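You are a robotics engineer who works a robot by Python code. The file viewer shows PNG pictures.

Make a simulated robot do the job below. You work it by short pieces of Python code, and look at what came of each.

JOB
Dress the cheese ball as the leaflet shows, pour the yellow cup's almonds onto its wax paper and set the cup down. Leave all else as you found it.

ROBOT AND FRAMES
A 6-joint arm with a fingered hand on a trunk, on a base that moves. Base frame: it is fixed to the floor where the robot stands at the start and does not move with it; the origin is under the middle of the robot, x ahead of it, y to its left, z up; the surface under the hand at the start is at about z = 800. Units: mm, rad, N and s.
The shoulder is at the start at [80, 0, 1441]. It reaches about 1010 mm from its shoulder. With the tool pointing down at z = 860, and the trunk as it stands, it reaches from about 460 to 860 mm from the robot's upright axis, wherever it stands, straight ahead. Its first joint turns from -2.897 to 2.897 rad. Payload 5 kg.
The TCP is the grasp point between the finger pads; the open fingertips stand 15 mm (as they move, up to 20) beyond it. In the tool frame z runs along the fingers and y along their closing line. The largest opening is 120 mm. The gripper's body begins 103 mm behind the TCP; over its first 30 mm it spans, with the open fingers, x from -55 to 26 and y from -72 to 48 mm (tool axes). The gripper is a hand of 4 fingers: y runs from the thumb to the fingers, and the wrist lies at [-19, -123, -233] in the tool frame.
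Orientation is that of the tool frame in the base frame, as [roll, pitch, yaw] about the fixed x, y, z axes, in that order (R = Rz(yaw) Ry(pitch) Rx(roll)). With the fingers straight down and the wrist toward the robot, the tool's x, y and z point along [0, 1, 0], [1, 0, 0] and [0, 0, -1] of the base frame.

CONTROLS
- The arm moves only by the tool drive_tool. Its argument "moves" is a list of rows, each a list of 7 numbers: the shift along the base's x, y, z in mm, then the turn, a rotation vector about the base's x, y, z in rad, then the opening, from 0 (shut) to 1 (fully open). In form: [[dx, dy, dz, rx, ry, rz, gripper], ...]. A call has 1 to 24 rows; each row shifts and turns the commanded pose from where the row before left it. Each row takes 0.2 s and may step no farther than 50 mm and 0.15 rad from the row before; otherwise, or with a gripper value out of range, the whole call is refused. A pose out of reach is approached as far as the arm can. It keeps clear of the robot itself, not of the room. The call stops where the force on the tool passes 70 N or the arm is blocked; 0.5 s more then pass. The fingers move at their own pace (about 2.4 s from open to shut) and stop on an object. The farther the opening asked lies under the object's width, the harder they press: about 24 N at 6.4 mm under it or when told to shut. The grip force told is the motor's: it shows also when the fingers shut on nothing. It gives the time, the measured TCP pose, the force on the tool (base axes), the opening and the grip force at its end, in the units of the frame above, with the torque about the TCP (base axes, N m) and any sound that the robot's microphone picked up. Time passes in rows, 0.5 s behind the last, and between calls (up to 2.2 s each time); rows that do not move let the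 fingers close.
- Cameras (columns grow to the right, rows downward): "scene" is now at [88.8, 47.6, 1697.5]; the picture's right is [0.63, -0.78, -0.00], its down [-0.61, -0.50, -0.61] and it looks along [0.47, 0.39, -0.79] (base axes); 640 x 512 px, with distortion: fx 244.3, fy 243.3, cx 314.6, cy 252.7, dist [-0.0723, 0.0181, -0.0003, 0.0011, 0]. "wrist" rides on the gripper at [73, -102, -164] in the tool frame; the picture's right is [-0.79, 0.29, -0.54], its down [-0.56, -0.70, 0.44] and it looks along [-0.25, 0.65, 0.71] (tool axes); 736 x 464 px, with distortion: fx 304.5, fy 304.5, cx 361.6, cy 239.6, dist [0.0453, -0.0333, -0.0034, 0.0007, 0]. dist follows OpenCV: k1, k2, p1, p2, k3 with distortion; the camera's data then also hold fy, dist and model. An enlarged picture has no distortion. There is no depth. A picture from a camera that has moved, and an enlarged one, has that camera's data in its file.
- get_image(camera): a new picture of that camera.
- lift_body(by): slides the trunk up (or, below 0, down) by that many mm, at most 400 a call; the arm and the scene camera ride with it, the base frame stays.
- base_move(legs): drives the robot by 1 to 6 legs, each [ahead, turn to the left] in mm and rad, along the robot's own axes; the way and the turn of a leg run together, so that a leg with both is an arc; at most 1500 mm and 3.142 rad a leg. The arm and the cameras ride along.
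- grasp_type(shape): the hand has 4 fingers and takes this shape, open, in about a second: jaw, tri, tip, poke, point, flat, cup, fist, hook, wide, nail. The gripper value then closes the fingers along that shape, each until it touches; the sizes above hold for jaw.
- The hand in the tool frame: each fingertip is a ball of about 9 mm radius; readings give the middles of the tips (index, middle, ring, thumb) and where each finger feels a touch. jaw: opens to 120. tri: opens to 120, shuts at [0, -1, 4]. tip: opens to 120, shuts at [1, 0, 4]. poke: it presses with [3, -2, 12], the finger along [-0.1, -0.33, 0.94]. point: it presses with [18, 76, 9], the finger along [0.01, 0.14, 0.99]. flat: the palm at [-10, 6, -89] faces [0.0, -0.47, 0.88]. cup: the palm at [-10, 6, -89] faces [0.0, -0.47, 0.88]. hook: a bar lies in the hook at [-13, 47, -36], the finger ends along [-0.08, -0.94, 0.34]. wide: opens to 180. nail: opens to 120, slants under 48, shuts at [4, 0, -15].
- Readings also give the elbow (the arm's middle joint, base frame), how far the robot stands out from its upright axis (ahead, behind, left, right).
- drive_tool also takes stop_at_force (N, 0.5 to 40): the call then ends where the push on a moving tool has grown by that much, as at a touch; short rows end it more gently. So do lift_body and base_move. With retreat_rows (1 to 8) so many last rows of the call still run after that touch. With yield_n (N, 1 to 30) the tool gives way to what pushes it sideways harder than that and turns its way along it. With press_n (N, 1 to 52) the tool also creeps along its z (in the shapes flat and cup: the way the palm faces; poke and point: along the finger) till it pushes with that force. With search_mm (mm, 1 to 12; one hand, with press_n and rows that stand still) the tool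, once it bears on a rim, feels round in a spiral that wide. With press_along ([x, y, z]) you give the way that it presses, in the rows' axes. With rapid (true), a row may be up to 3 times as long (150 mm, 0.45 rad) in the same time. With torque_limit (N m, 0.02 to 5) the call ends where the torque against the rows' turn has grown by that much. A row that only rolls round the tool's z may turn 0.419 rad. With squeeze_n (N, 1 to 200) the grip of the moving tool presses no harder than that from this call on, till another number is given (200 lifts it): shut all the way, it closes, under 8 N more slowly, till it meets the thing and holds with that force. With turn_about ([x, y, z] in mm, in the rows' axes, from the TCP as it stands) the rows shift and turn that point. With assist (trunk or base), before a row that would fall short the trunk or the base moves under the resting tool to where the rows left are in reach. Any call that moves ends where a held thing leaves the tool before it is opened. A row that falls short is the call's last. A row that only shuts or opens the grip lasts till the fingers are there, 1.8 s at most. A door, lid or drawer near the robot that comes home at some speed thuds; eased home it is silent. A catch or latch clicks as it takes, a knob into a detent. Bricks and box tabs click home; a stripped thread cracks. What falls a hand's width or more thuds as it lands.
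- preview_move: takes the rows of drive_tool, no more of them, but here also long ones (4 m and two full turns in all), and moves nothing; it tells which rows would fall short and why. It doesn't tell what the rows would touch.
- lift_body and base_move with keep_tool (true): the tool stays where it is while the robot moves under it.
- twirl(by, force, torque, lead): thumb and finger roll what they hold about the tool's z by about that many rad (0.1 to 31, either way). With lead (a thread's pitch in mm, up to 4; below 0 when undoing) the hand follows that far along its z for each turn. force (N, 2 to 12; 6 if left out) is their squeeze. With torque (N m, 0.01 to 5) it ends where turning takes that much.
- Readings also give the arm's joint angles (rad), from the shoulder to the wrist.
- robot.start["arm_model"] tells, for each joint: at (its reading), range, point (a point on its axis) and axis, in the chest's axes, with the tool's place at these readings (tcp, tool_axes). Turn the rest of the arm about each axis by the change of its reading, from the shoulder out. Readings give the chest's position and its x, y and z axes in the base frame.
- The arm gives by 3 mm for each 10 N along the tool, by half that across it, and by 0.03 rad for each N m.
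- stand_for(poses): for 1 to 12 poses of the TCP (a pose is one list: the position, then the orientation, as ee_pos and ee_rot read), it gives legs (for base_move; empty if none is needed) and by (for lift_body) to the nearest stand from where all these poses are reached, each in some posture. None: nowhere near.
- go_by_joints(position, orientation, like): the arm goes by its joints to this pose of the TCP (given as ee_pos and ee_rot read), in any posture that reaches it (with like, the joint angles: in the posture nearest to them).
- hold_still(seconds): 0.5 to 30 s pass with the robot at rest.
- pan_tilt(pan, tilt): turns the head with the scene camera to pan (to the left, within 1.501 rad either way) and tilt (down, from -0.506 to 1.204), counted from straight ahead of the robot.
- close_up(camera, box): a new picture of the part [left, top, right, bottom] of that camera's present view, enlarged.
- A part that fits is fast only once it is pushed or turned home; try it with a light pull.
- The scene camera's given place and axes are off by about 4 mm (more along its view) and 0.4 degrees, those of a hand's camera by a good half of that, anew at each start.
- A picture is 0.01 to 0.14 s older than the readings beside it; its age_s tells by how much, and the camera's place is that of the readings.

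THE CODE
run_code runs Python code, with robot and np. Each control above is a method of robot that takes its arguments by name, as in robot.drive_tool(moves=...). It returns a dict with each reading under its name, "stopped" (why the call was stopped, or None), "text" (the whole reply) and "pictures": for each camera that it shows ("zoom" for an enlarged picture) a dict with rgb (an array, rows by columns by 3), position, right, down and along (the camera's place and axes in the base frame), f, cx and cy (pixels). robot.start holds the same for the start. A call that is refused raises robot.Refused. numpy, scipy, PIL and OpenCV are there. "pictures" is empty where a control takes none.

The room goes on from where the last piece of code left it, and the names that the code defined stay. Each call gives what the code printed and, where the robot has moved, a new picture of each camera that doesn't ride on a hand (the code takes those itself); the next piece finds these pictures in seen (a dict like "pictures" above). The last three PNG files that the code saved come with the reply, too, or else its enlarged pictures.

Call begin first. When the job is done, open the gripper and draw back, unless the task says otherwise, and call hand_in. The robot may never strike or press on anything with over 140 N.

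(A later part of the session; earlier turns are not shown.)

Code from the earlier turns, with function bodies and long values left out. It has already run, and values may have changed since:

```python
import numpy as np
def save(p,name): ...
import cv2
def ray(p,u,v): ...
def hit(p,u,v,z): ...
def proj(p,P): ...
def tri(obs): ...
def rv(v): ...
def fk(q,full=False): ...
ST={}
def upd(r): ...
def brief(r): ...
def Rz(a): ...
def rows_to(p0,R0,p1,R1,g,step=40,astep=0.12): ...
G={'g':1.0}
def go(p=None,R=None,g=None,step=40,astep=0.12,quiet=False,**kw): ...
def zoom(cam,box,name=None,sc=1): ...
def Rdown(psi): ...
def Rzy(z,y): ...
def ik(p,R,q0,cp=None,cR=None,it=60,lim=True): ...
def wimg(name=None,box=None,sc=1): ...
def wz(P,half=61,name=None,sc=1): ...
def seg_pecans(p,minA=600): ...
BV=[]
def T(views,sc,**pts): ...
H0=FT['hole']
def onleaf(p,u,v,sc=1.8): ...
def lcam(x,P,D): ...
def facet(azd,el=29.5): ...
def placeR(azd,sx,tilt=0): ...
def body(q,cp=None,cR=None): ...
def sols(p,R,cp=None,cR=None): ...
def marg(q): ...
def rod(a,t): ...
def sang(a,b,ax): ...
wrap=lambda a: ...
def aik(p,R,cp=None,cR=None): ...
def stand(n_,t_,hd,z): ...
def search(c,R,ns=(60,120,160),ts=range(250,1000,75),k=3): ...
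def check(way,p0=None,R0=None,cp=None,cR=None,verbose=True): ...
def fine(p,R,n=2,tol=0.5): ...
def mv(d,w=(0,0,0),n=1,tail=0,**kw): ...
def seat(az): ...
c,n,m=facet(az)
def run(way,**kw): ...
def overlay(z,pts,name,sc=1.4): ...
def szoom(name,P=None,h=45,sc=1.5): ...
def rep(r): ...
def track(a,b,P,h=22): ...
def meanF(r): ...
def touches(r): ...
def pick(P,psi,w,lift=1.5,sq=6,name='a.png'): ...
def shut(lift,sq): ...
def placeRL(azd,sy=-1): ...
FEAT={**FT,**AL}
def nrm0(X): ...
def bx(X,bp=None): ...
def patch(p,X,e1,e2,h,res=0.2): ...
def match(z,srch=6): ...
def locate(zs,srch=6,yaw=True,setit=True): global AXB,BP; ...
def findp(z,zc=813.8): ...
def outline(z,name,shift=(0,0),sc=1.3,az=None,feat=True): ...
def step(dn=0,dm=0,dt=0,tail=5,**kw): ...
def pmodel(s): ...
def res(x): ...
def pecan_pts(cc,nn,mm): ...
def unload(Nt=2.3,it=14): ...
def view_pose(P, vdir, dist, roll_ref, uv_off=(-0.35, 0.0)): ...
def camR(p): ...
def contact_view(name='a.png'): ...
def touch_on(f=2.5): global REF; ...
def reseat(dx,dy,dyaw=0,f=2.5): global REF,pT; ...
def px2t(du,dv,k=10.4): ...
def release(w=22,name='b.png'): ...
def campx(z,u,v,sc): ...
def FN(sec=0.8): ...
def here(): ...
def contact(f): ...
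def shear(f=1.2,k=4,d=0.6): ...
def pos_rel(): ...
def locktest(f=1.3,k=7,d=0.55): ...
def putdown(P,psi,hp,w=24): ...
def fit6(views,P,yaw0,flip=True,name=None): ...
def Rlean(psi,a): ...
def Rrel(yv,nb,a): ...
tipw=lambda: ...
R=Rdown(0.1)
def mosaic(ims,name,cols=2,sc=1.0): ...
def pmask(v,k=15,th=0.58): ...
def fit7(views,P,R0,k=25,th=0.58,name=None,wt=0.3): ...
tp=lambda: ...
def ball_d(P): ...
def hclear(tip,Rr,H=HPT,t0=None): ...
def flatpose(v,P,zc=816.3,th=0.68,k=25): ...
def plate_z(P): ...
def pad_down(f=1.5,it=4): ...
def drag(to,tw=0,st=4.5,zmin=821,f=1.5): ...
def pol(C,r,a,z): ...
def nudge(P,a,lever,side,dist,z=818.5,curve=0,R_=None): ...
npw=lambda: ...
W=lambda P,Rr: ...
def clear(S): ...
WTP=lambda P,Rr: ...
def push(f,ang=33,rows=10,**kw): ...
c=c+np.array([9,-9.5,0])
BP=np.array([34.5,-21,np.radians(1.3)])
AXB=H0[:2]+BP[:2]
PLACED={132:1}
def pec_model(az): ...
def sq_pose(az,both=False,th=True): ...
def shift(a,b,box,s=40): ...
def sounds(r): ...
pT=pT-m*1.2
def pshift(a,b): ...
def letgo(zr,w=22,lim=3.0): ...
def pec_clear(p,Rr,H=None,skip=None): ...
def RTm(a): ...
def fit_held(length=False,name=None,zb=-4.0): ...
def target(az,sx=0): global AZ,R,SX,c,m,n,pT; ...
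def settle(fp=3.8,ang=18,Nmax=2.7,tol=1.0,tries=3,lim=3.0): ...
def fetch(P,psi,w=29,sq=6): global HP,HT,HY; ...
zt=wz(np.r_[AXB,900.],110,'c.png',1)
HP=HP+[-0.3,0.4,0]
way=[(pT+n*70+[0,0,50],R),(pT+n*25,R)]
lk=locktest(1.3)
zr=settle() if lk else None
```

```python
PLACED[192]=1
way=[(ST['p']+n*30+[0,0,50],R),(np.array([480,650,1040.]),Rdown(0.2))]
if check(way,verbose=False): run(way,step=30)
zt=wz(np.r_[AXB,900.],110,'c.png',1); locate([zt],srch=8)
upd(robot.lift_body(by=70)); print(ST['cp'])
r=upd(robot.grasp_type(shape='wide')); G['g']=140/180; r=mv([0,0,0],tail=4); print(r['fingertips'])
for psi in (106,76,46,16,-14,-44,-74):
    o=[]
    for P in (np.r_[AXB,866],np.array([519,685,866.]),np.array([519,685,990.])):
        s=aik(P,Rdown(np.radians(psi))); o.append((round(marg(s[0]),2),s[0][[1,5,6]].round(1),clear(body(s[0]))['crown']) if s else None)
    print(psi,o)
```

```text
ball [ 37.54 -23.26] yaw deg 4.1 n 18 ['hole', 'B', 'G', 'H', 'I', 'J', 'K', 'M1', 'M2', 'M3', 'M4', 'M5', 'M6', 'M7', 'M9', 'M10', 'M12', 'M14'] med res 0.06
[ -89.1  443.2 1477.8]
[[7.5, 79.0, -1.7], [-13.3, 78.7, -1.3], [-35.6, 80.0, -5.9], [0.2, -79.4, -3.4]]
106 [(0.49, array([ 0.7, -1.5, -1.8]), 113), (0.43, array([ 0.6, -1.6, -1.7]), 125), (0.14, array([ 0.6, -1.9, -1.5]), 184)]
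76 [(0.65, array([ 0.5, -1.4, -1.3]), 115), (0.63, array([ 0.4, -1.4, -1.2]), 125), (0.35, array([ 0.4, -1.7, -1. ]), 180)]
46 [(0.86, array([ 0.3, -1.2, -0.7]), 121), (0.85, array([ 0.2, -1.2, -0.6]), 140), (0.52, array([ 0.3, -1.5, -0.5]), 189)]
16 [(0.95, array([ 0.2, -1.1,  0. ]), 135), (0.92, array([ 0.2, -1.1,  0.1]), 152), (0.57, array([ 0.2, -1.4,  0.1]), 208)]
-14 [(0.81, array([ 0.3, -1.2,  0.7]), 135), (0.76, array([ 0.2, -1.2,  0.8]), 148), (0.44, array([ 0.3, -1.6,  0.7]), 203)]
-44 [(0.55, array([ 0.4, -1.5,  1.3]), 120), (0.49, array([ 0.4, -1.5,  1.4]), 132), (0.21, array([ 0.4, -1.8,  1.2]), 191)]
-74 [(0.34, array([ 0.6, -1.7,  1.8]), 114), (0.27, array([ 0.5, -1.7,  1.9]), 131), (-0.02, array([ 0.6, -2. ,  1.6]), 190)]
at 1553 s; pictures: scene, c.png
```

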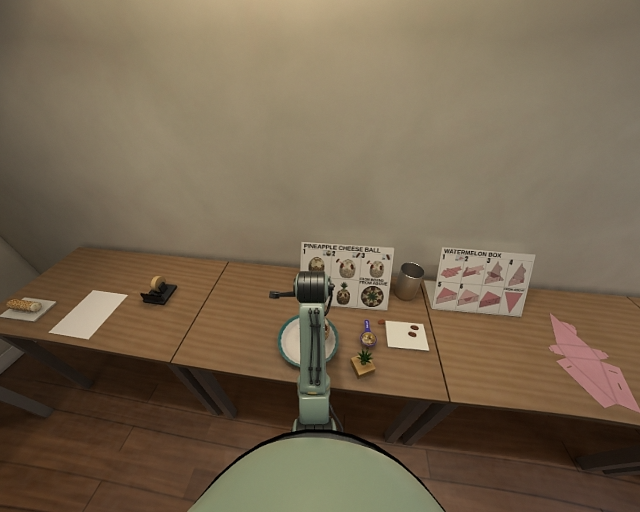

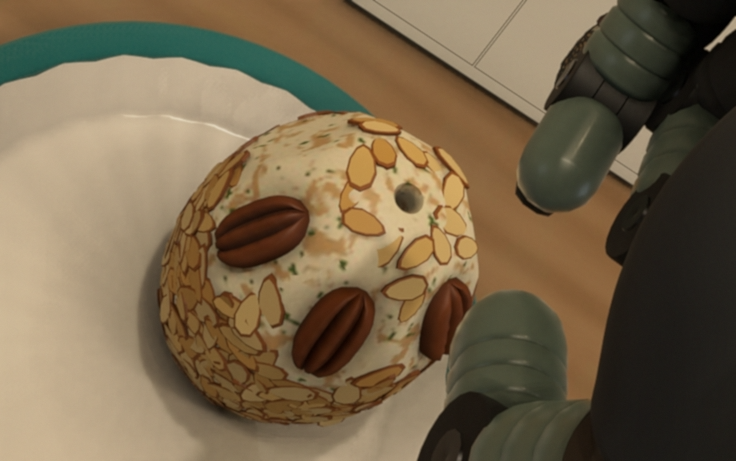

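```python
AX0=AXB.copy(); BP0=BP.copy(); HT=0; HY=0
for pos in ([519,685],[535,685]):
  AXB=np.array(pos,float)
  for cz in (1410,1478):
    cp=ST['cp'].copy(); cp[2]=cz; o=[]
    for az,sx in [(136,-1),(166,-1),(196,1),(226,1),(256,1),(286,1),(316,1)]:
        c__,n__,m__=facet(az); Rr=placeR(az,sx); mg=9; cl={}; j2=9
        for d in (0,25,(70,50)):
            p=c__-Rr@HP+(n__*d if np.isscalar(d) else n__*d[0]+[0,0,d[1]]); s=aik(p,Rr,cp,ST['cR'])
            if not s: mg=-9; continue
            mg=min(mg,marg(s[0])); j2=min(j2,s[0][1]); cc=clear(body(s[0],cp,ST['cR'])); cl={k:min(v,cl.get(k,999)) for k,v in cc.items()}
        o.append((az,round(mg,2),round(float(j2),2),cl.get('crown'),cl.get('cup'),cl.get('leaf')))
    print(pos,cz,o)
AXB=AX0
```

```text
[519, 685] 1410 [(136, 0.67, 0.07, 196, 258, 225), (166, 0.33, -0.18, 156, 224, 266), (196, 0.42, -0.12, 112, 191, 278), (226, 0.35, -0.32, 59, 139, 258), (256, 0.57, -0.08, 23, 101, 211), (286, 0.54, 0.27, 6, 83, 160), (316, -9, 0.86, 56, 73, 121)]
[519, 685] 1478 [(136, 0.82, 0.07, 196, 258, 225), (166, 0.5, -0.23, 156, 224, 266), (196, 0.22, -0.14, 112, 191, 278), (226, 0.54, -0.34, 59, 139, 258), (256, 0.75, -0.09, 23, 101, 211), (286, 0.62, 0.31, 5, 83, 160), (316, -9, 9.0, None, None, None)]
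[535, 685] 1410 [(136, 0.7, 0.1, 194, 251, 211), (166, 0.36, -0.15, 154, 216, 252), (196, 0.43, -0.1, 108, 181, 264), (226, 0.38, -0.28, 57, 130, 244), (256, 0.61, -0.04, 21, 95, 197), (286, 0.55, 0.31, 5, 80, 147), (316, -9, 9.0, None, None, None)]
[535, 685] 1478 [(136, 0.85, 0.1, 194, 251, 211), (166, 0.53, -0.2, 154, 216, 252), (196, 0.23, -0.12, 108, 181, 264), (226, 0.57, -0.3, 57, 130, 244), (256, 0.79, -0.06, 21, 95, 197), (286, 0.64, 0.36, 3, 80, 147), (316, -9, 9.0, None, None, None)]
at 1553 s; pictures: none, as the robot has not moved
```

```python
def ball_grip_pose(psi,z=872):
    Rr=Rdown(np.radians(psi)); return np.r_[AXB,z]-Rr@np.array([-2.5,0,0]),Rr
pS,RS=ball_grip_pose(106)
way=[(np.array([520,650,1040.]),Rdown(1.0)),(pS+[0,0,130],RS),(pS+[0,0,70],RS)]; print(check(way))
run(way,step=30); r=mv(pS+[0,0,60]-ST['p'],tail=2)
ok=run([(pS+[0,0,25],RS)],step=8,stop_at_force=2); print(ok,ST['p']-pS,touches(ST['r']))
s1=szoom(None,np.r_[AXB,890],h=28); w1=wz(np.r_[AXB,890],130); mosaic([s1,w1],'a.png',2,1)
```

```text
seg [ 520.  650. 1040.] marg 0.19 jump 0.06 {'leaf': 259, 'ball': 138, 'crown': 193, 'tin': 474, 'table': 256, 'cup': 271} [ 0.09  0.37  0.    1.8   0.47 -1.69 -0.67]
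  seg [ 551.46  660.02 1002.  ] marg 0.14 jump 0.06 {'leaf': 231, 'ball': 92, 'crown': 180, 'tin': 395, 'table': 218, 'cup': 226} [ 0.1   0.67  0.    1.17  0.67 -1.87 -1.52]
  seg [551.46 660.02 942.  ] marg 0.14 jump 0.01 {'leaf': 202, 'ball': 36, 'crown': 148, 'tin': 362, 'table': 158, 'cup': 180} [ 0.1   0.66  0.    1.02  0.65 -1.74 -1.62]
True
True [ 0.34  2.48 24.4 ] []
at 1560 s; pictures: scene, a.png
```

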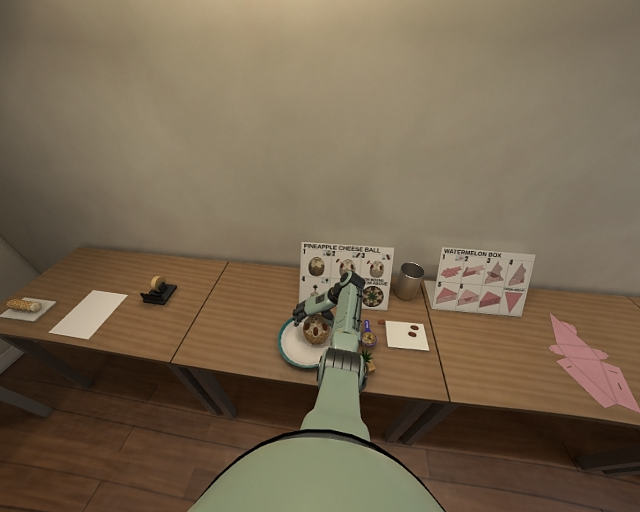

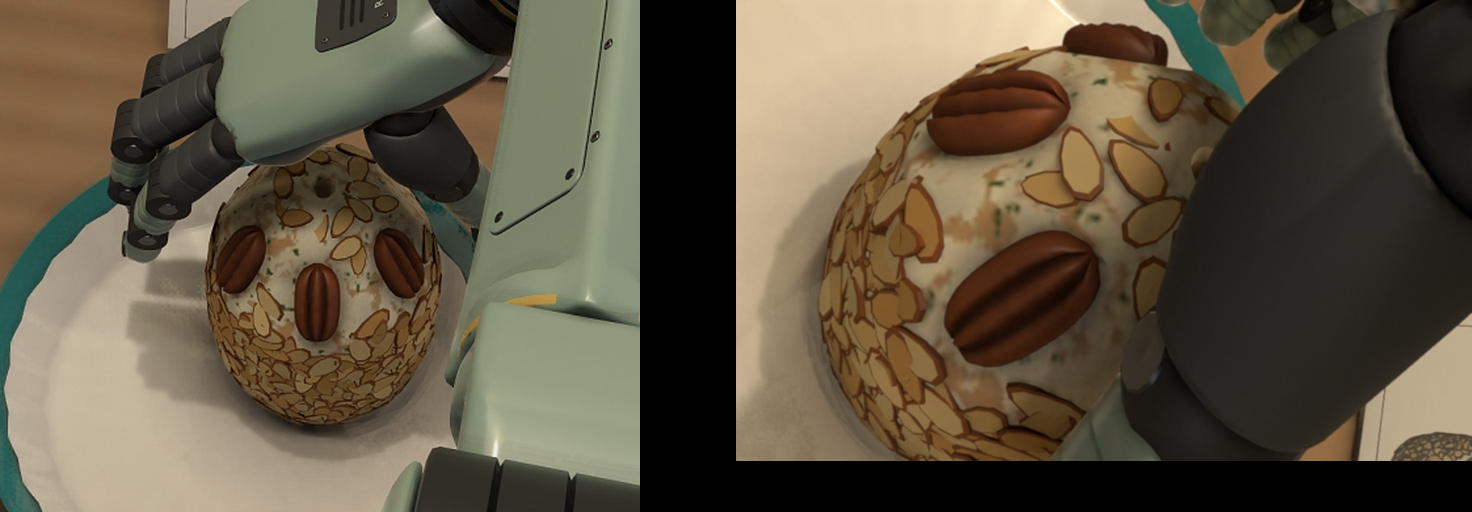

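```python
r=mv(pS-ST['p'],n=5,tail=2,stop_at_force=2); print(r['stopped'],ST['p']-pS,touches(r))
if not r['stopped']:
    mv(pS-ST['p'],tail=2)
    G['g']=116/180; r=upd(robot.drive_tool(moves=[[0,0,0,0,0,0,G['g']]]*4,squeeze_n=2)); print(r['opening'],touches(r),r['fingertips'])
    s0=szoom(None,np.r_[AXB,890],h=28)
    if not touches(r):
        G['g']=80/180; r=upd(robot.drive_tool(moves=[[0,0,0,0,0,0,G['g']]]*8,squeeze_n=2)); r=upd(robot.hold_still(seconds=0.8)); print(r['opening'],r['grip_force'],ST['R'].T@meanF(r),touches(r),r['fingertips'])
s1=szoom(None,np.r_[AXB,890],h=28); w1=wz(np.r_[AXB,890],130); mosaic([s1,w1],'a.png',2,1)
```

```text
None [ 0.14 -0.62 -1.7 ] []
112.9 [] [[7.8, 66.7, 5.2], [-13.7, 67.0, 3.4], [-36.1, 68.3, 0.4], [-0.5, -67.5, 2.6]]
108.5 1.9 [ 0.18  2.85 -1.07] ['touch: [[7.0, 46.0, -16.6], -, -, [0.6, -52.5, -17.6]]'] [[8.2, 62.6, 5.9], [-13.5, 61.1, 4.8], [-34.5, 56.9, -0.4], [-0.4, -64.5, 4.6]]
at 1567 s; pictures: scene, a.png
```

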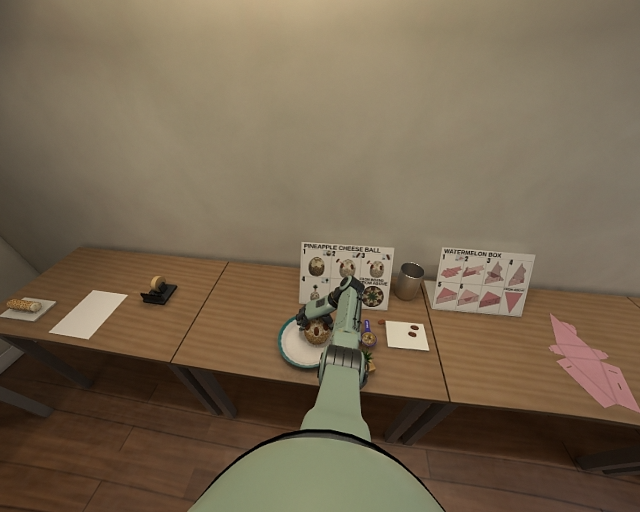

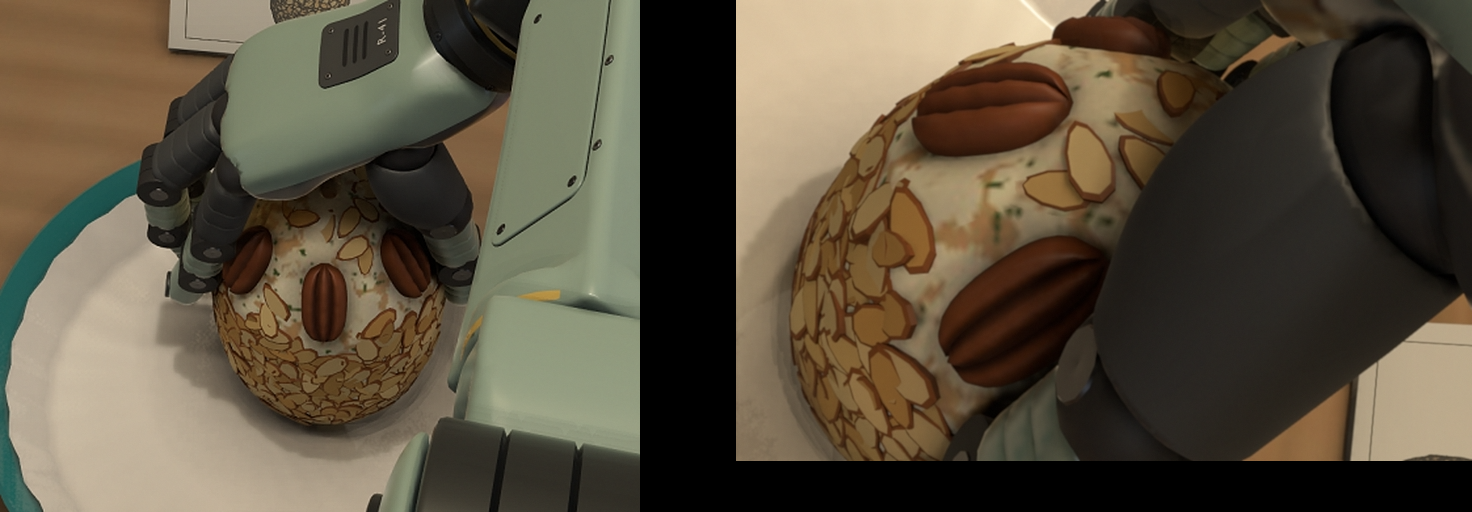

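```python
r=upd(robot.drive_tool(moves=[[0,0,0,0,0,0,G['g']]]*8,squeeze_n=6)); r=upd(robot.hold_still(seconds=0.8)); print(r['opening'],r['grip_force'],ST['R'].T@meanF(r),touches(r))
zt=wz(np.r_[AXB,900.],130); x=locate([zt],srch=8,setit=False)
AXT=np.array([-1.5,-3,0.]); cur=ST['p']+ST['R']@AXT; print(cur)
d=np.array([521,685,0])-np.r_[cur[:2],0]
r=mv(d,n=14,tail=2,stop_at_force=8); print(r['stopped'],ST['p'],ST['R'].T@meanF(r),touches(r),r['opening'])
s1=szoom(None,np.array([521,685,890.]),h=28); w1=wz(np.array([521,685,890.]),130); mosaic([s1,w1],'a.png',2,1)
```

```text
107.2 6.1 [ 0.47  2.13 -1.26] ['touch: [[7.9, 47.0, -15.6], -, -, [-1.3, -55.6, 2.3]]']
ball [ 38.02 -26.6 ] yaw deg 4.1 n 5 ['B', 'M1', 'M2', 'M6', 'M10'] med res 0.2
[553.58 657.74 873.49]
None [517.5 687.2 874.2] [-1.34 -2.53 -1.26] ['touch: [[8.1, 45.7, -16.1], -, -, [-0.6, -56.5, 2.3]]'] 107.3
at 1573 s; pictures: scene, a.png
```

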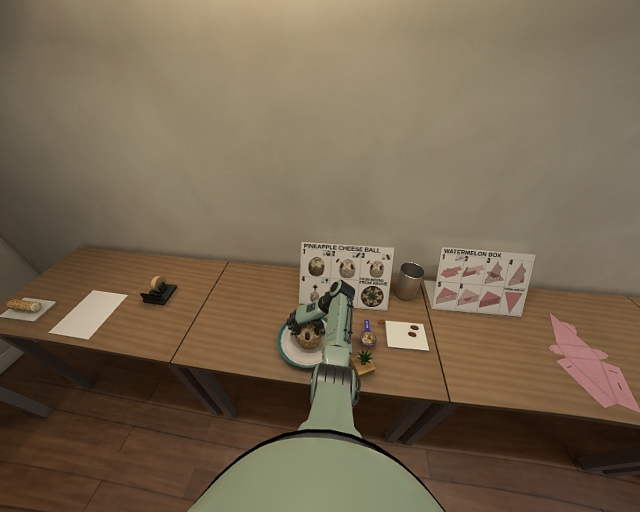

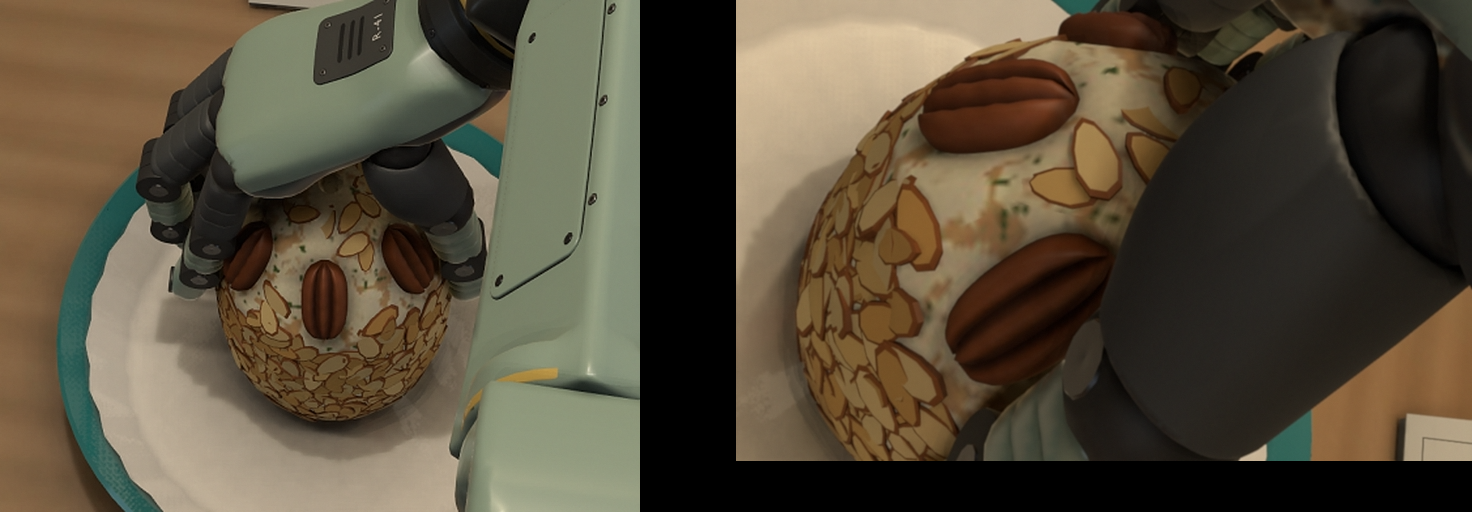

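```python
w0=wz(np.array([521,685,890.]),130); zh=ST['p'][2]; ims=[]
def psi_now(): return np.degrees(np.arctan2(ST['R'][1,1],ST['R'][0,1]))
for k in range(1,7):
    Rn=Rdown(np.radians(106-30*k)); pn=np.array([521,685,zh])-Rn@AXT
    r=go(pn,Rn,astep=0.045,quiet=True); r=upd(robot.hold_still(seconds=0.5))
    w=wimg(); zz=zoom('wrist',[150,150,410,314]); 
    if k==1: pass
    print(k,round(psi_now(),1),ST['p'],ST['R'].T@meanF(r),r['moment'],touches(r),r['opening'])
    ims.append(wz(np.array([521,685,890.]),130))
    if len(touches(r))==0 or np.abs(meanF(r)).max()>9: break
mosaic(ims,'a.png',3,0.6); szoom('b.png',np.array([521,685,890.]),h=28,sc=1)
```

```text
1 76.2 [519.8 686.8 872.8] [-1.29 -1.29 -2.77] [-0.07, 0.03, 0.1] ['touch: [[8.2, 45.3, -16.0], -, -, [-1.7, -54.7, 2.3]]'] 107.3
2 45.9 [522.9 689.5 873.2] [-0.42  0.39  1.7 ] [-0.09, 0.05, -0.04] ['touch: [[8.0, 46.0, -15.6], -, -, [0.1, -53.7, 4.6]]'] 104.7
3 16.1 [524.  687.2 876.4] [-1.14 -0.17  1.29] [-0.04, 0.13, 0.06] ['touch: [[7.1, 46.9, -13.8], -, -, [-0.3, -53.8, 2.9]]'] 106.8
4 -14.1 [523.8 686.1 874.5] [-0.38 -0.11 -3.99] [0.01, 0.1, 0.13] ['touch: [[7.2, 46.4, -14.0], -, -, [-1.4, -53.2, 2.7]]'] 106.8
5 -43.8 [523.7 684.4 875.3] [-0.67  0.16 -4.38] [0.03, 0.02, 0.17] ['touch: [[7.3, 47.1, -14.7], -, -, [-1.2, -53.6, 3.7]]'] 106.8
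6 -74.2 [523.  680.8 873.6] [ 0.49  0.89 -5.51] [-0.12, -0.02, 0.18] ['touch: [[7.1, 45.7, -15.3], -, -, [-0.6, -53.9, 3.3]]'] 104.7
at 1592 s; pictures: scene, a.png, b.png
```

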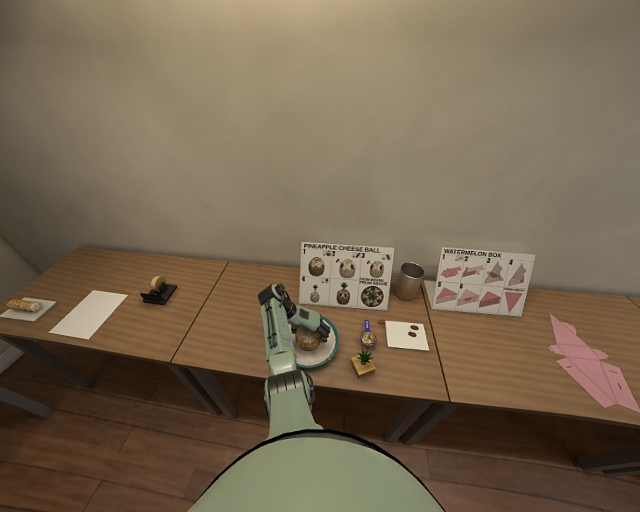

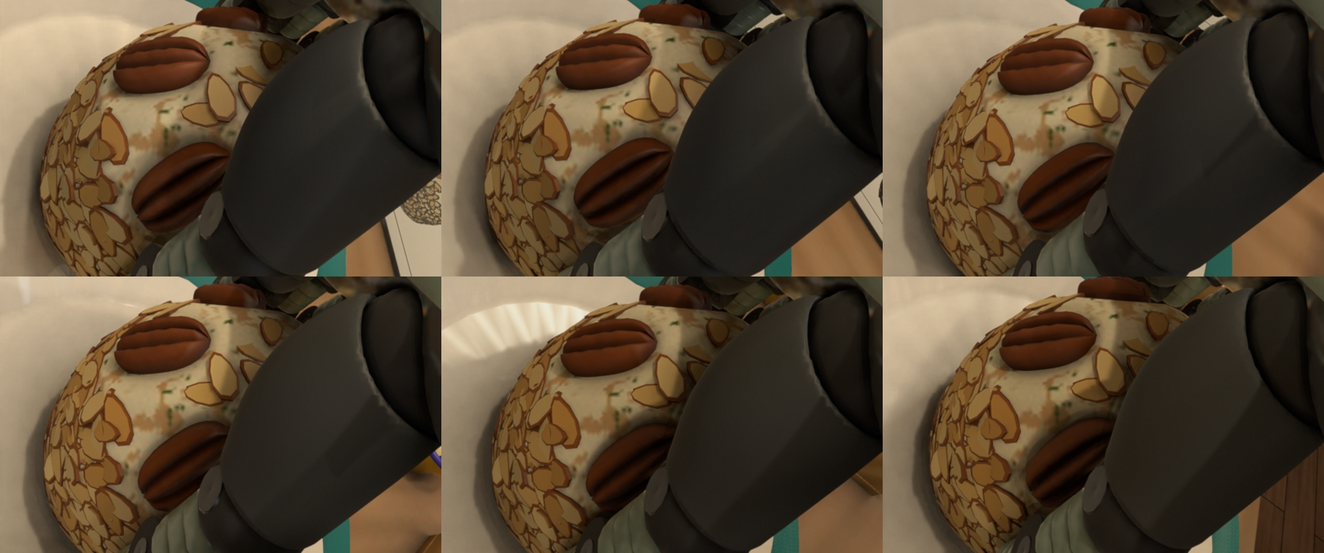

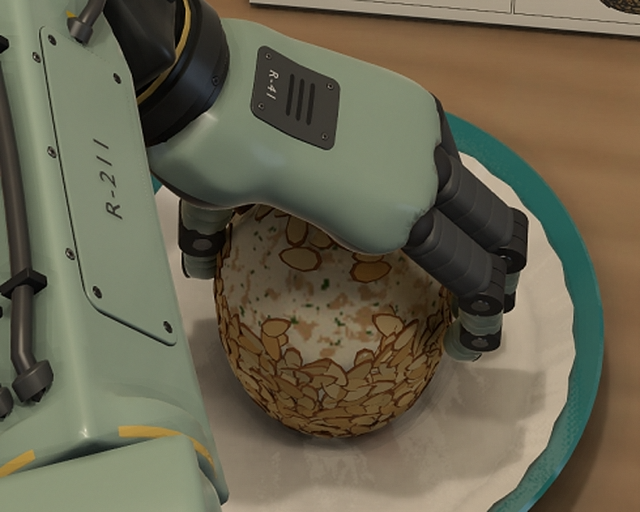

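```python
mv([0,0,1.0],tail=2)
for sq in (3,1.5):
    r=upd(robot.drive_tool(moves=[[0,0,0,0,0,0,G['g']]]*5,squeeze_n=sq)); print(r['grip_force'],ST['R'].T@meanF(r))
G['g']=140/180; r=mv([0,0,0],tail=4); print(r['opening'],touches(r))
ok=run([(ST['p']+[0,0,85],ST['R'])],step=12,stop_at_force=3); print(ok,ST['p'])
way=[(np.array([510,670,1000.]),Rdown(-0.5)),(np.array([455,670,1040.]),Rdown(0.2))]
if ok and check(way): run(way,step=30)
r=upd(robot.grasp_type(shape='nail')); G['g']=29/120; mv([0,0,0],tail=3)
BP=np.array([4,1,np.radians(190)]); AXB=H0[:2]+BP[:2]
zt=wz(np.r_[AXB,900.],100,'c.png',1); outline(zt,'a.png',shift=np.zeros(2),sc=1.5)
```

```text
3.5 [-0.08  0.49 -4.56]
2.0 [ 0.1   1.14 -4.57]
140.4 []
True [522.7 680.  957.5]
  seg [ 510.  670. 1000.] marg 0.05 jump 0.06 {'leaf': 246, 'ball': 60, 'crown': 165, 'tin': 454, 'table': 174, 'cup': 224} [-0.31  0.3   0.    1.78 -0.56 -1.7   0.87]
  seg [ 455.  670. 1040.] marg 0.31 jump 0.05 {'leaf': 258, 'ball': 100, 'crown': 190, 'tin': 462, 'table': 216, 'cup': 250} [-0.2   0.16  0.    2.12 -0.14 -1.64  0.18]
at 1611 s; pictures: scene, c.png, a.png
```

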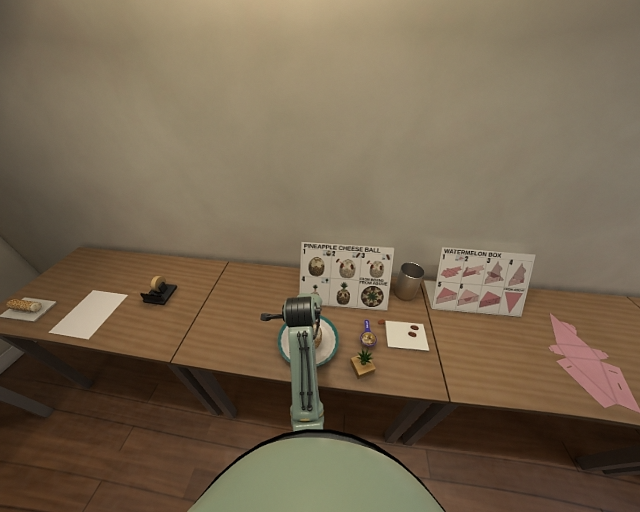

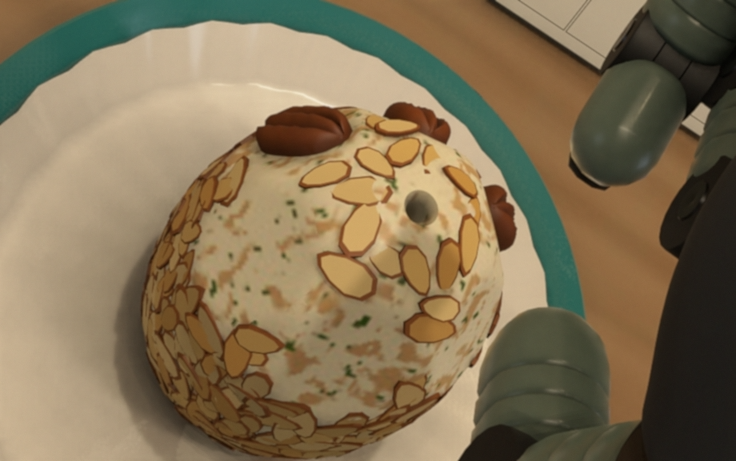

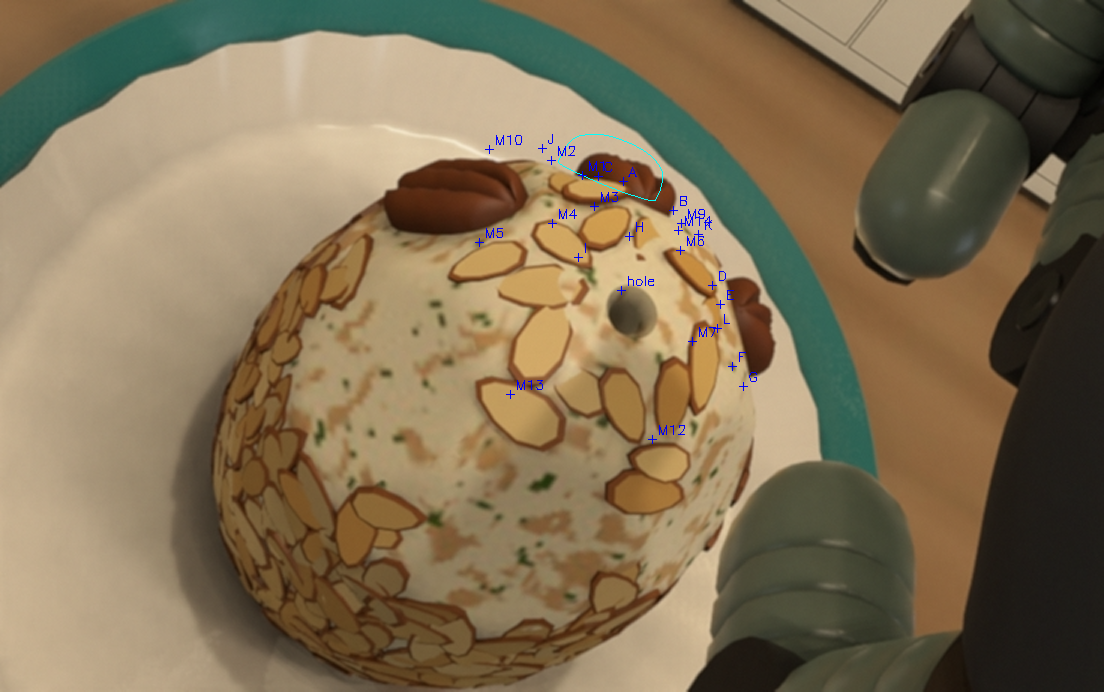

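```python
locate([zt],srch=8); locate([zt])
vs=[zt]
for p_,ps in [([500,600,1030],0.2),([520,620,1020],-0.5)]:
    run([(np.array(p_,float),Rdown(ps))]); vs.append(wz(np.r_[AXB,905.],100)); locate([vs[-1]],setit=False)
locate(vs)
for i,v in enumerate(vs[:2]): outline(v,'ab'[i]+'.png',shift=np.zeros(2),sc=1.3,az=[12,72,132,192,252,312])
```

```text
ball [ 2.22 -2.95] yaw deg 189.7 n 6 ['hole', 'H', 'I', 'M3', 'M4', 'M7'] med res 0.26
ball [ 2.26 -2.88] yaw deg 189.8 n 6 ['hole', 'H', 'I', 'M3', 'M4', 'M7'] med res 0.24
ball [ 1.18 -2.83] yaw deg 188.9 n 8 ['hole', 'H', 'I', 'M3', 'M4', 'M6', 'M7', 'M12'] med res 0.17
ball [ 1.27 -3.56] yaw deg 188.6 n 12 ['hole', 'B', 'H', 'I', 'M1', 'M2', 'M3', 'M4', 'M5', 'M6', 'M7', 'M12'] med res 0.21
ball [ 1.38 -3.24] yaw deg 188.6 n 26 ['hole', 'H', 'I', 'M3', 'M4', 'M7', 'hole', 'H', 'I', 'M3', 'M4', 'M6', 'M7', 'M12', 'hole', 'B', 'H', 'I', 'M1', 'M2', 'M3', 'M4', 'M5', 'M6', 'M7', 'M12'] med res 0.34
at 1614 s; pictures: scene, a.png, b.png
```

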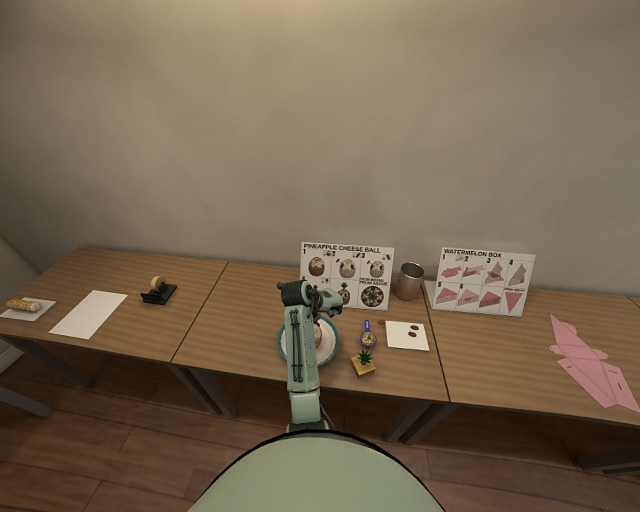

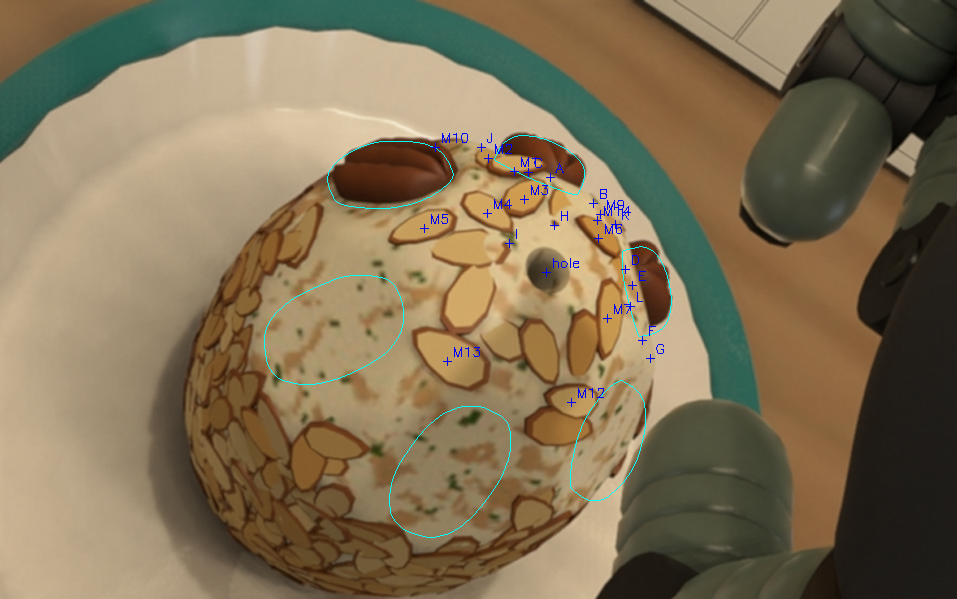

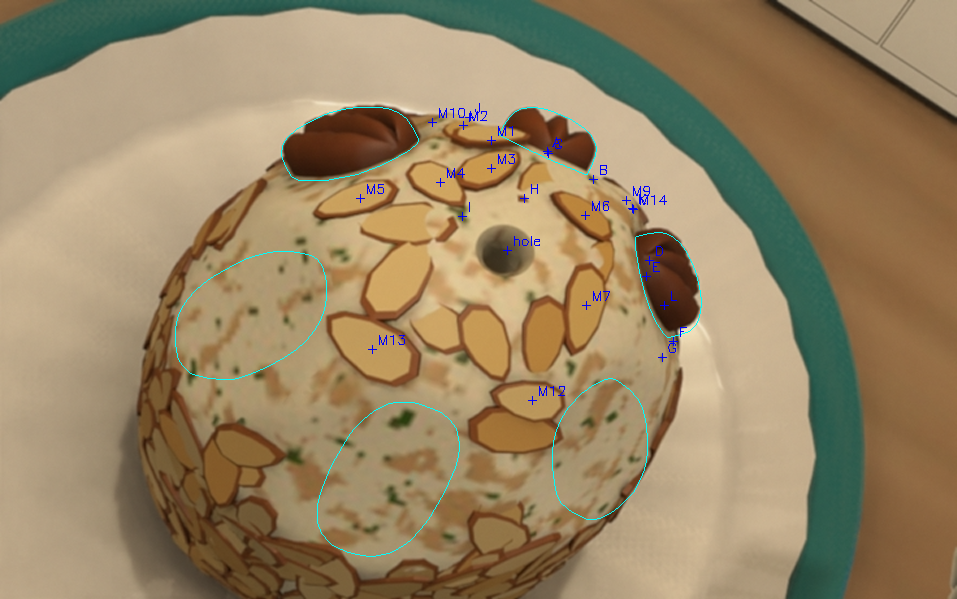

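```python
def to_ref(v,bp):
    o=dict(v); c0=np.r_[H0[:2],0]; Ri=Rz(-bp[2])
    o['position']=Ri@(np.array(v['position'])-c0-[bp[0],bp[1],0])+c0
    for k in ('right','down','along'): o[k]=Ri@np.array(v[k])
    return o
vr=[to_ref(v,locate([v],yaw=False,setit=False)) for v in vs]
AXk=AXB.copy(); AXB=H0[:2].copy()
g=cv2.cvtColor(vr[1]['rgb'],cv2.COLOR_RGB2GRAY); pts=cv2.goodFeaturesToTrack(g,200,0.03,28,blockSize=15)[:,0]; new={}
for u_,v_ in pts:
    o,d=ray(vr[1],u_,v_); ts=np.arange(150,420,0.5); Q=o+ts[:,None]*d; ins=np.where(ball_d(Q)<0)[0]
    if not len(ins): continue
    X0=Q[ins[0]]; az=np.degrees(np.arctan2(*(X0[:2]-H0[:2])[::-1]))%360
    if X0[2]<880 or 100<az<285: continue
    nn=nrm0(X0); e1=np.cross(nn,[0.3,0.9,0.1]); e1/=np.linalg.norm(e1); e2=np.cross(nn,e1); best=(0,)
    if -d@nn<0.4: continue
    for t in np.arange(-5,5,0.25):
        X=X0+d*t; A=patch(vr[1],X,e1,e2,6); sc=[]
        for v in (vr[0],vr[2]):
            B=patch(v,X,e1,e2,6); vv=v['position']-X
            if B is not None and A is not None and vv@nn/np.linalg.norm(vv)>0.3: sc.append(cv2.matchTemplate(B,A,cv2.TM_CCOEFF_NORMED)[0,0])
        if sc and np.mean(sc)>best[0]: best=(np.mean(sc),X,t,len(sc))
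    if best[0]>0.8 and abs(best[2])<4.5: new['b%d'%len(new)]=best[1]; print(int(az),best)
AXB=AXk
```

```text
ball [ 2.16 -2.89] yaw deg 188.6 n 7 ['hole', 'H', 'I', 'M3', 'M4', 'M7', 'M12'] med res 0.15
ball [ 1.24 -2.88] yaw deg 188.6 n 8 ['hole', 'H', 'I', 'M3', 'M4', 'M6', 'M7', 'M12'] med res 0.13
ball [ 1.16 -3.53] yaw deg 188.6 n 12 ['hole', 'B', 'H', 'I', 'M1', 'M2', 'M3', 'M4', 'M5', 'M6', 'M7', 'M12'] med res 0.22
74 (np.float32(0.91627264), array([523.15, 705.01, 929.2 ]), np.float64(-2.5), 2)
34 (np.float32(0.8830897), array([538.88, 698.94, 926.4 ]), np.float64(-2.5), 2)
81 (np.float32(0.9335918), array([518.65, 696.34, 933.13]), np.float64(-1.25), 2)
2 (np.float32(0.92063653), array([531.26, 684.58, 931.99]), np.float64(0.0), 2)
302 (np.float32(0.9240352), array([527.84, 666.91, 929.53]), np.float64(-1.75), 2)
326 (np.float32(0.89554536), array([541.99, 668.11, 923.89]), np.float64(-3.25), 2)
289 (np.float32(0.9270573), array([525.62, 660.  , 926.35]), np.float64(-2.25), 2)
343 (np.float32(0.88934076), array([537.35, 678.15, 929.35]), np.float64(-2.25), 2)
291 (np.float32(0.9582455), array([520.92, 672.82, 932.28]), np.float64(-0.25), 2)
293 (np.float32(0.84915596), array([531.17, 654.11, 918.05]), np.float64(-3.75), 2)
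2 (np.float32(0.9233899), array([539.65, 684.9 , 928.35]), np.float64(-2.0), 2)
8 (np.float32(0.8917545), array([547.83, 688.46, 919.14]), np.float64(-2.0), 2)
15 (np.float32(0.9611963), array([555.58, 695.1 , 903.44]), np.float64(-1.25), 2)
327 (np.float32(0.8940246), array([536.85, 671.58, 928.4 ]), np.float64(-2.75), 2)
309 (np.float32(0.96780443), array([541.64, 653.99, 905.45]), np.float64(-1.0), 2)
328 (np.float32(0.93053925), array([551.28, 663.33, 905.68]), np.float64(-2.5), 2)
1 (np.float32(0.87758195), array([554.2 , 684.73, 909.57]), np.float64(-2.0), 2)
31 (np.float32(0.89957654), array([544.87, 700.24, 920.81]), np.float64(-4.0), 2)
56 (np.float32(0.87176204), array([530.2 , 703.71, 927.82]), np.float64(-2.25), 2)
336 (np.float32(0.85765445), array([520.41, 681.91, 931.68]), np.float64(1.0), 2)
14 (np.float32(0.9167864), array([560.61, 695.27, 895.59]), np.float64(-1.75), 1)
312 (np.float32(0.9606831), array([537.86, 660.78, 918.21]), np.float64(-1.25), 2)
40 (np.float32(0.936744), array([528.37, 694.  , 932.05]), np.float64(-0.5), 2)
77 (np.float32(0.8038976), array([523.17, 712.03, 922.93]), np.float64(-1.5), 2)
20 (np.float32(0.83158076), array([549.23, 695.9 , 913.27]), np.float64(-1.5), 2)
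17 (np.float32(0.9639722), array([541.11, 691.39, 926.26]), np.float64(-1.75), 2)
311 (np.float32(0.9440285), array([545.2 , 651.38, 897.81]), np.float64(-0.75), 2)
298 (np.float32(0.86974365), array([537.7 , 646.  , 899.77]), np.float64(-2.75), 2)
at 1614 s; pictures: none, as the robot has not moved
```

```python
FEAT.update(new); BV+=vr
run([(np.array([640,330,1020.]),Rdown(0.1))],step=35); upd(robot.lift_body(by=-60)); print(ST['cp'])
ims=[]; BR=[]
for P0 in (np.array([731,264.5,813.8]),np.array([691.5,273.3,813.8])):
    go(P0+[-6,-22,75],Rdown(0.05),quiet=True); z=wz(P0,61); ims.append(z); BR.append(flatpose(z,P0,813.8,th=0.62,k=15))
mosaic(ims,'b.png',2,0.7)
P1,a1_=BR[1]
if np.linalg.norm(P1[:2]-P0[:2])<8: fetch(P1+[0,0.8,0],a1_-90,w=27)
```

```text
[ -88.5  441.3 1417.8]
[731.3 263.4] [21.7 35.7] long axis 98
[694.2 273.5] [21.9 35.5] long axis 89
pre [  0.57  -0.95 -13.8 ] None 27.0 ['touch: [[2.6, 29.6, -8.1], -, -, -]']
down [695.2 269.3 811.9] [-0.43  0.18  2.43] ['touch: [[3.2, 31.7, -7.9], -, -, -]'] [[4.5, 23.4, -15.1], [-12.0, -3.8, -55.2], [-33.7, -8.2, -66.1], [2.9, -24.2, -15.7]]
raised [696.3 268.6 814.7] [0.0, -0.4, -0.4]
shut [696.3 268.6 814.6] [-0.11 -0.09  0.18] 0.0 6.1 [] [[6.5, 5.6, -15.4], [-10.9, -4.1, -64.9], [-33.3, -7.7, -73.7], [2.5, -9.1, -17.0]]
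0.0 6.3 []
held [  6.86 -23.39] yaw 59.8 res px 45.6
at 1631 s; pictures: scene, b.png, a.png
```

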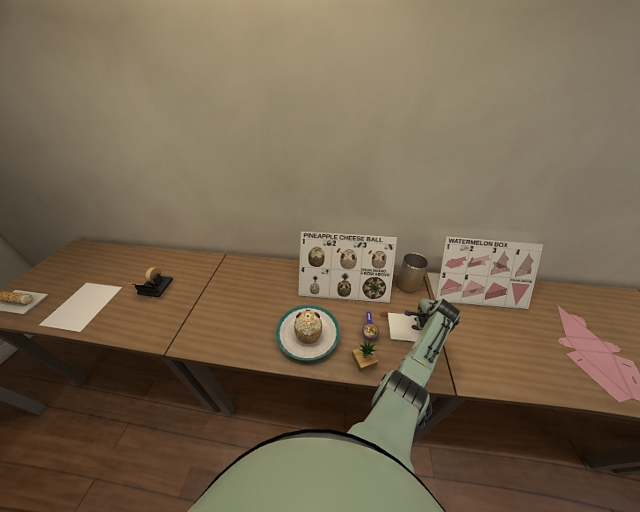

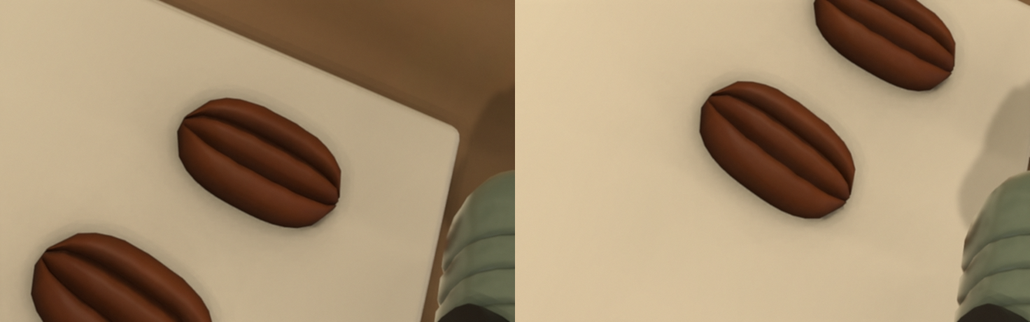

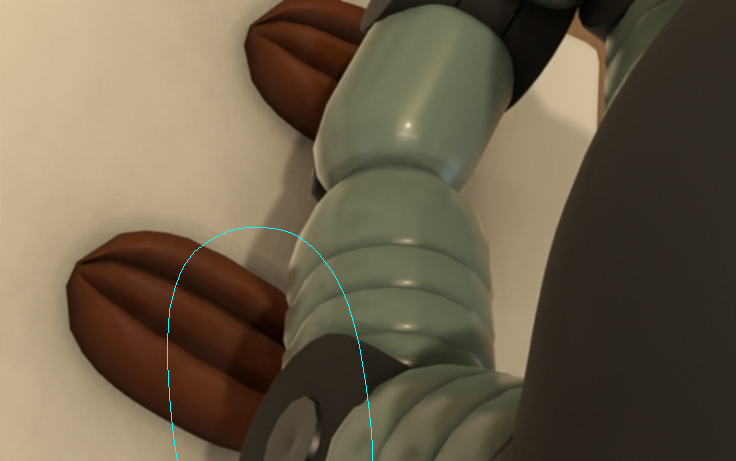

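```python
Rr=Rdown(0); G['g']=0
run([W([693,241,835],Rr)],step=15); mv(np.array([693,241,816.])-npw(),n=4,tail=2,stop_at_force=2); print(npw(),touches(ST['r']))
r=mv([0,52,0],n=13,tail=1,stop_at_force=3); print(npw(),r['stopped'],touches(r))
mv([0,-4,0]); mv([0,0,30],n=3); G['g']=29/120
P0=np.array([694,318,813.8]); go(P0+[-6,-22,75],Rdown(0.05),quiet=True); z=wz(P0,70,'b.png'); P1,a1_=flatpose(z,P0,813.8,th=0.62,k=15)
```

```text
[693.3  242.59 815.61] []
[692.42 295.4  815.5 ] None []
[688.2 319.1] [21.3 35.7] long axis 101
at 1639 s; pictures: scene, b.png
```

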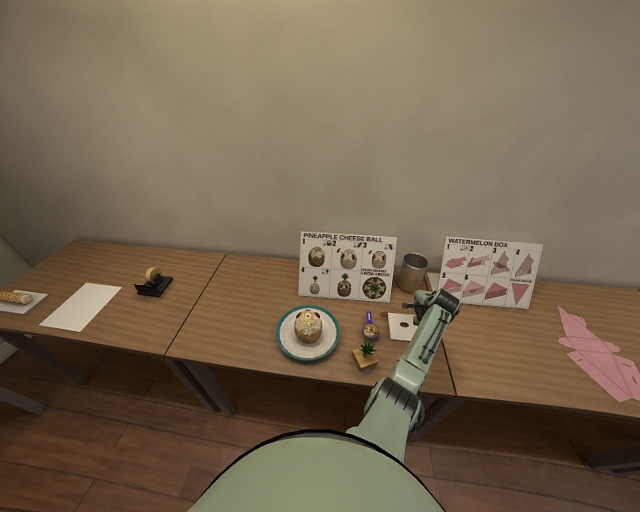

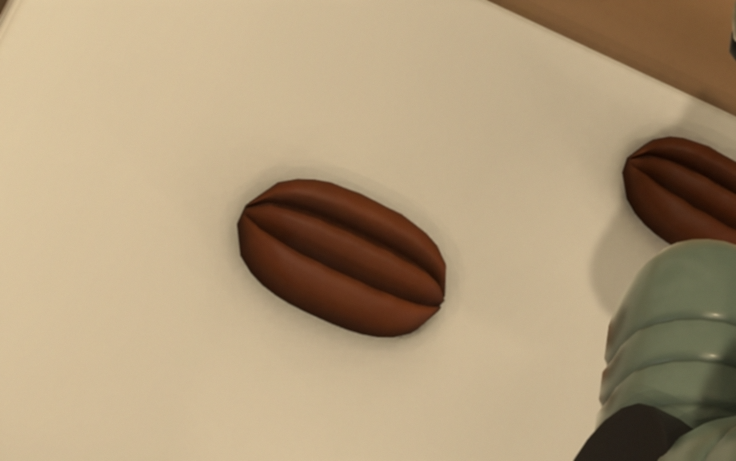

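```python
hy=fetch(P1+[0,0.8,0],a1_-90)
def held_ok(): return 8<ST['r']['opening']<13.5 and abs(HP[1]+2.5)<2.5 and 1<HP[0]<8
def topfix():
    way=[(ST['p']*[1,1,0]+[-10,20,980],Rdown(0.2)),(np.array([470,650,1040.]),Rdown(0.2))]
    if check(way,verbose=False): run(way,step=25)
    zt=wz(np.r_[AXB,900.],105,'c.png',1); locate([zt],srch=7); print(ST['r']['opening'])
if held_ok():
    HP=HP+[-0.3,0.4,0]; topfix(); target(72,1); print(pec_clear(pT,R))
    way=[(pT+n*70+[0,0,70],R),(pT+n*25,R)]; print(check(way+[(pT,R)]))
```

```text
pre [  0.25  -0.69 -15.1 ] None 28.9 []
down [689.9 316.7 807.2] [-0.02  0.    1.63] ['touch: [[7.3, 19.1, -4.9], -, -, -]'] [[2.6, 24.8, -14.2], [-11.3, -5.3, -55.5], [-32.6, -8.9, -65.9], [3.5, -24.2, -16.5]]
raised [690.3 315.5 807.4] [-0.5, 1.3, 2.2]
shut [690.4 315.6 807. ] [-0.02  0.01  0.99] 11.2 6.4 ['touch: [[0.0, 5.4, -7.1], -, -, [-1.2, -12.0, -8.1]]'] [[4.6, 12.9, -13.9], [-10.9, -3.7, -68.1], [-33.5, -7.1, -75.9], [2.3, -20.4, -15.4]]
11.0 5.8 ['touch: [[0.1, 5.4, -6.8], -, -, [-2.5, -12.3, -7.1]]']
held [ 3.83 -2.72] yaw -4.4 res px 1.4
ball [ 0.73 -3.03] yaw deg 188.3 n 39 ['hole', 'H', 'I', 'M1', 'M3', 'M4', 'M5', 'M6', 'M7', 'M12', 'M13', 'b0', 'b1', 'b2', 'b3', 'b4', 'b5', 'b6', 'b7', 'b8', 'b9', 'b10', 'b11', 'b12', 'b13', 'b14', 'b15', 'b16', 'b17', 'b18', 'b19', 'b20', 'b21', 'b22', 'b23', 'b24', 'b25', 'b26', 'b27'] med res 0.05
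10.7
11.1
  seg [ 502.86  584.87 1005.6 ] marg 0.18 jump 0.07 {'leaf': 277, 'ball': 126, 'crown': 75, 'tin': 394, 'table': 182, 'cup': 155} [ 0.42 -0.01  0.    1.99  0.84 -1.18  0.42]
  seg [509.45 623.47 913.45] marg 0.58 jump 0.02 {'leaf': 220, 'ball': 42, 'crown': 19, 'tin': 391, 'table': 90, 'cup': 96} [ 0.31 -0.04  0.    1.75  0.89 -0.92  0.26]
  seg [513.1  644.92 901.13] marg 0.82 jump 0.0 {'leaf': 207, 'ball': 20, 'crown': 19, 'tin': 393, 'table': 78, 'cup': 96} [ 0.25 -0.04  0.    1.71  0.88 -0.85  0.27]
True
at 1655 s; pictures: scene, a.png, c.png
```

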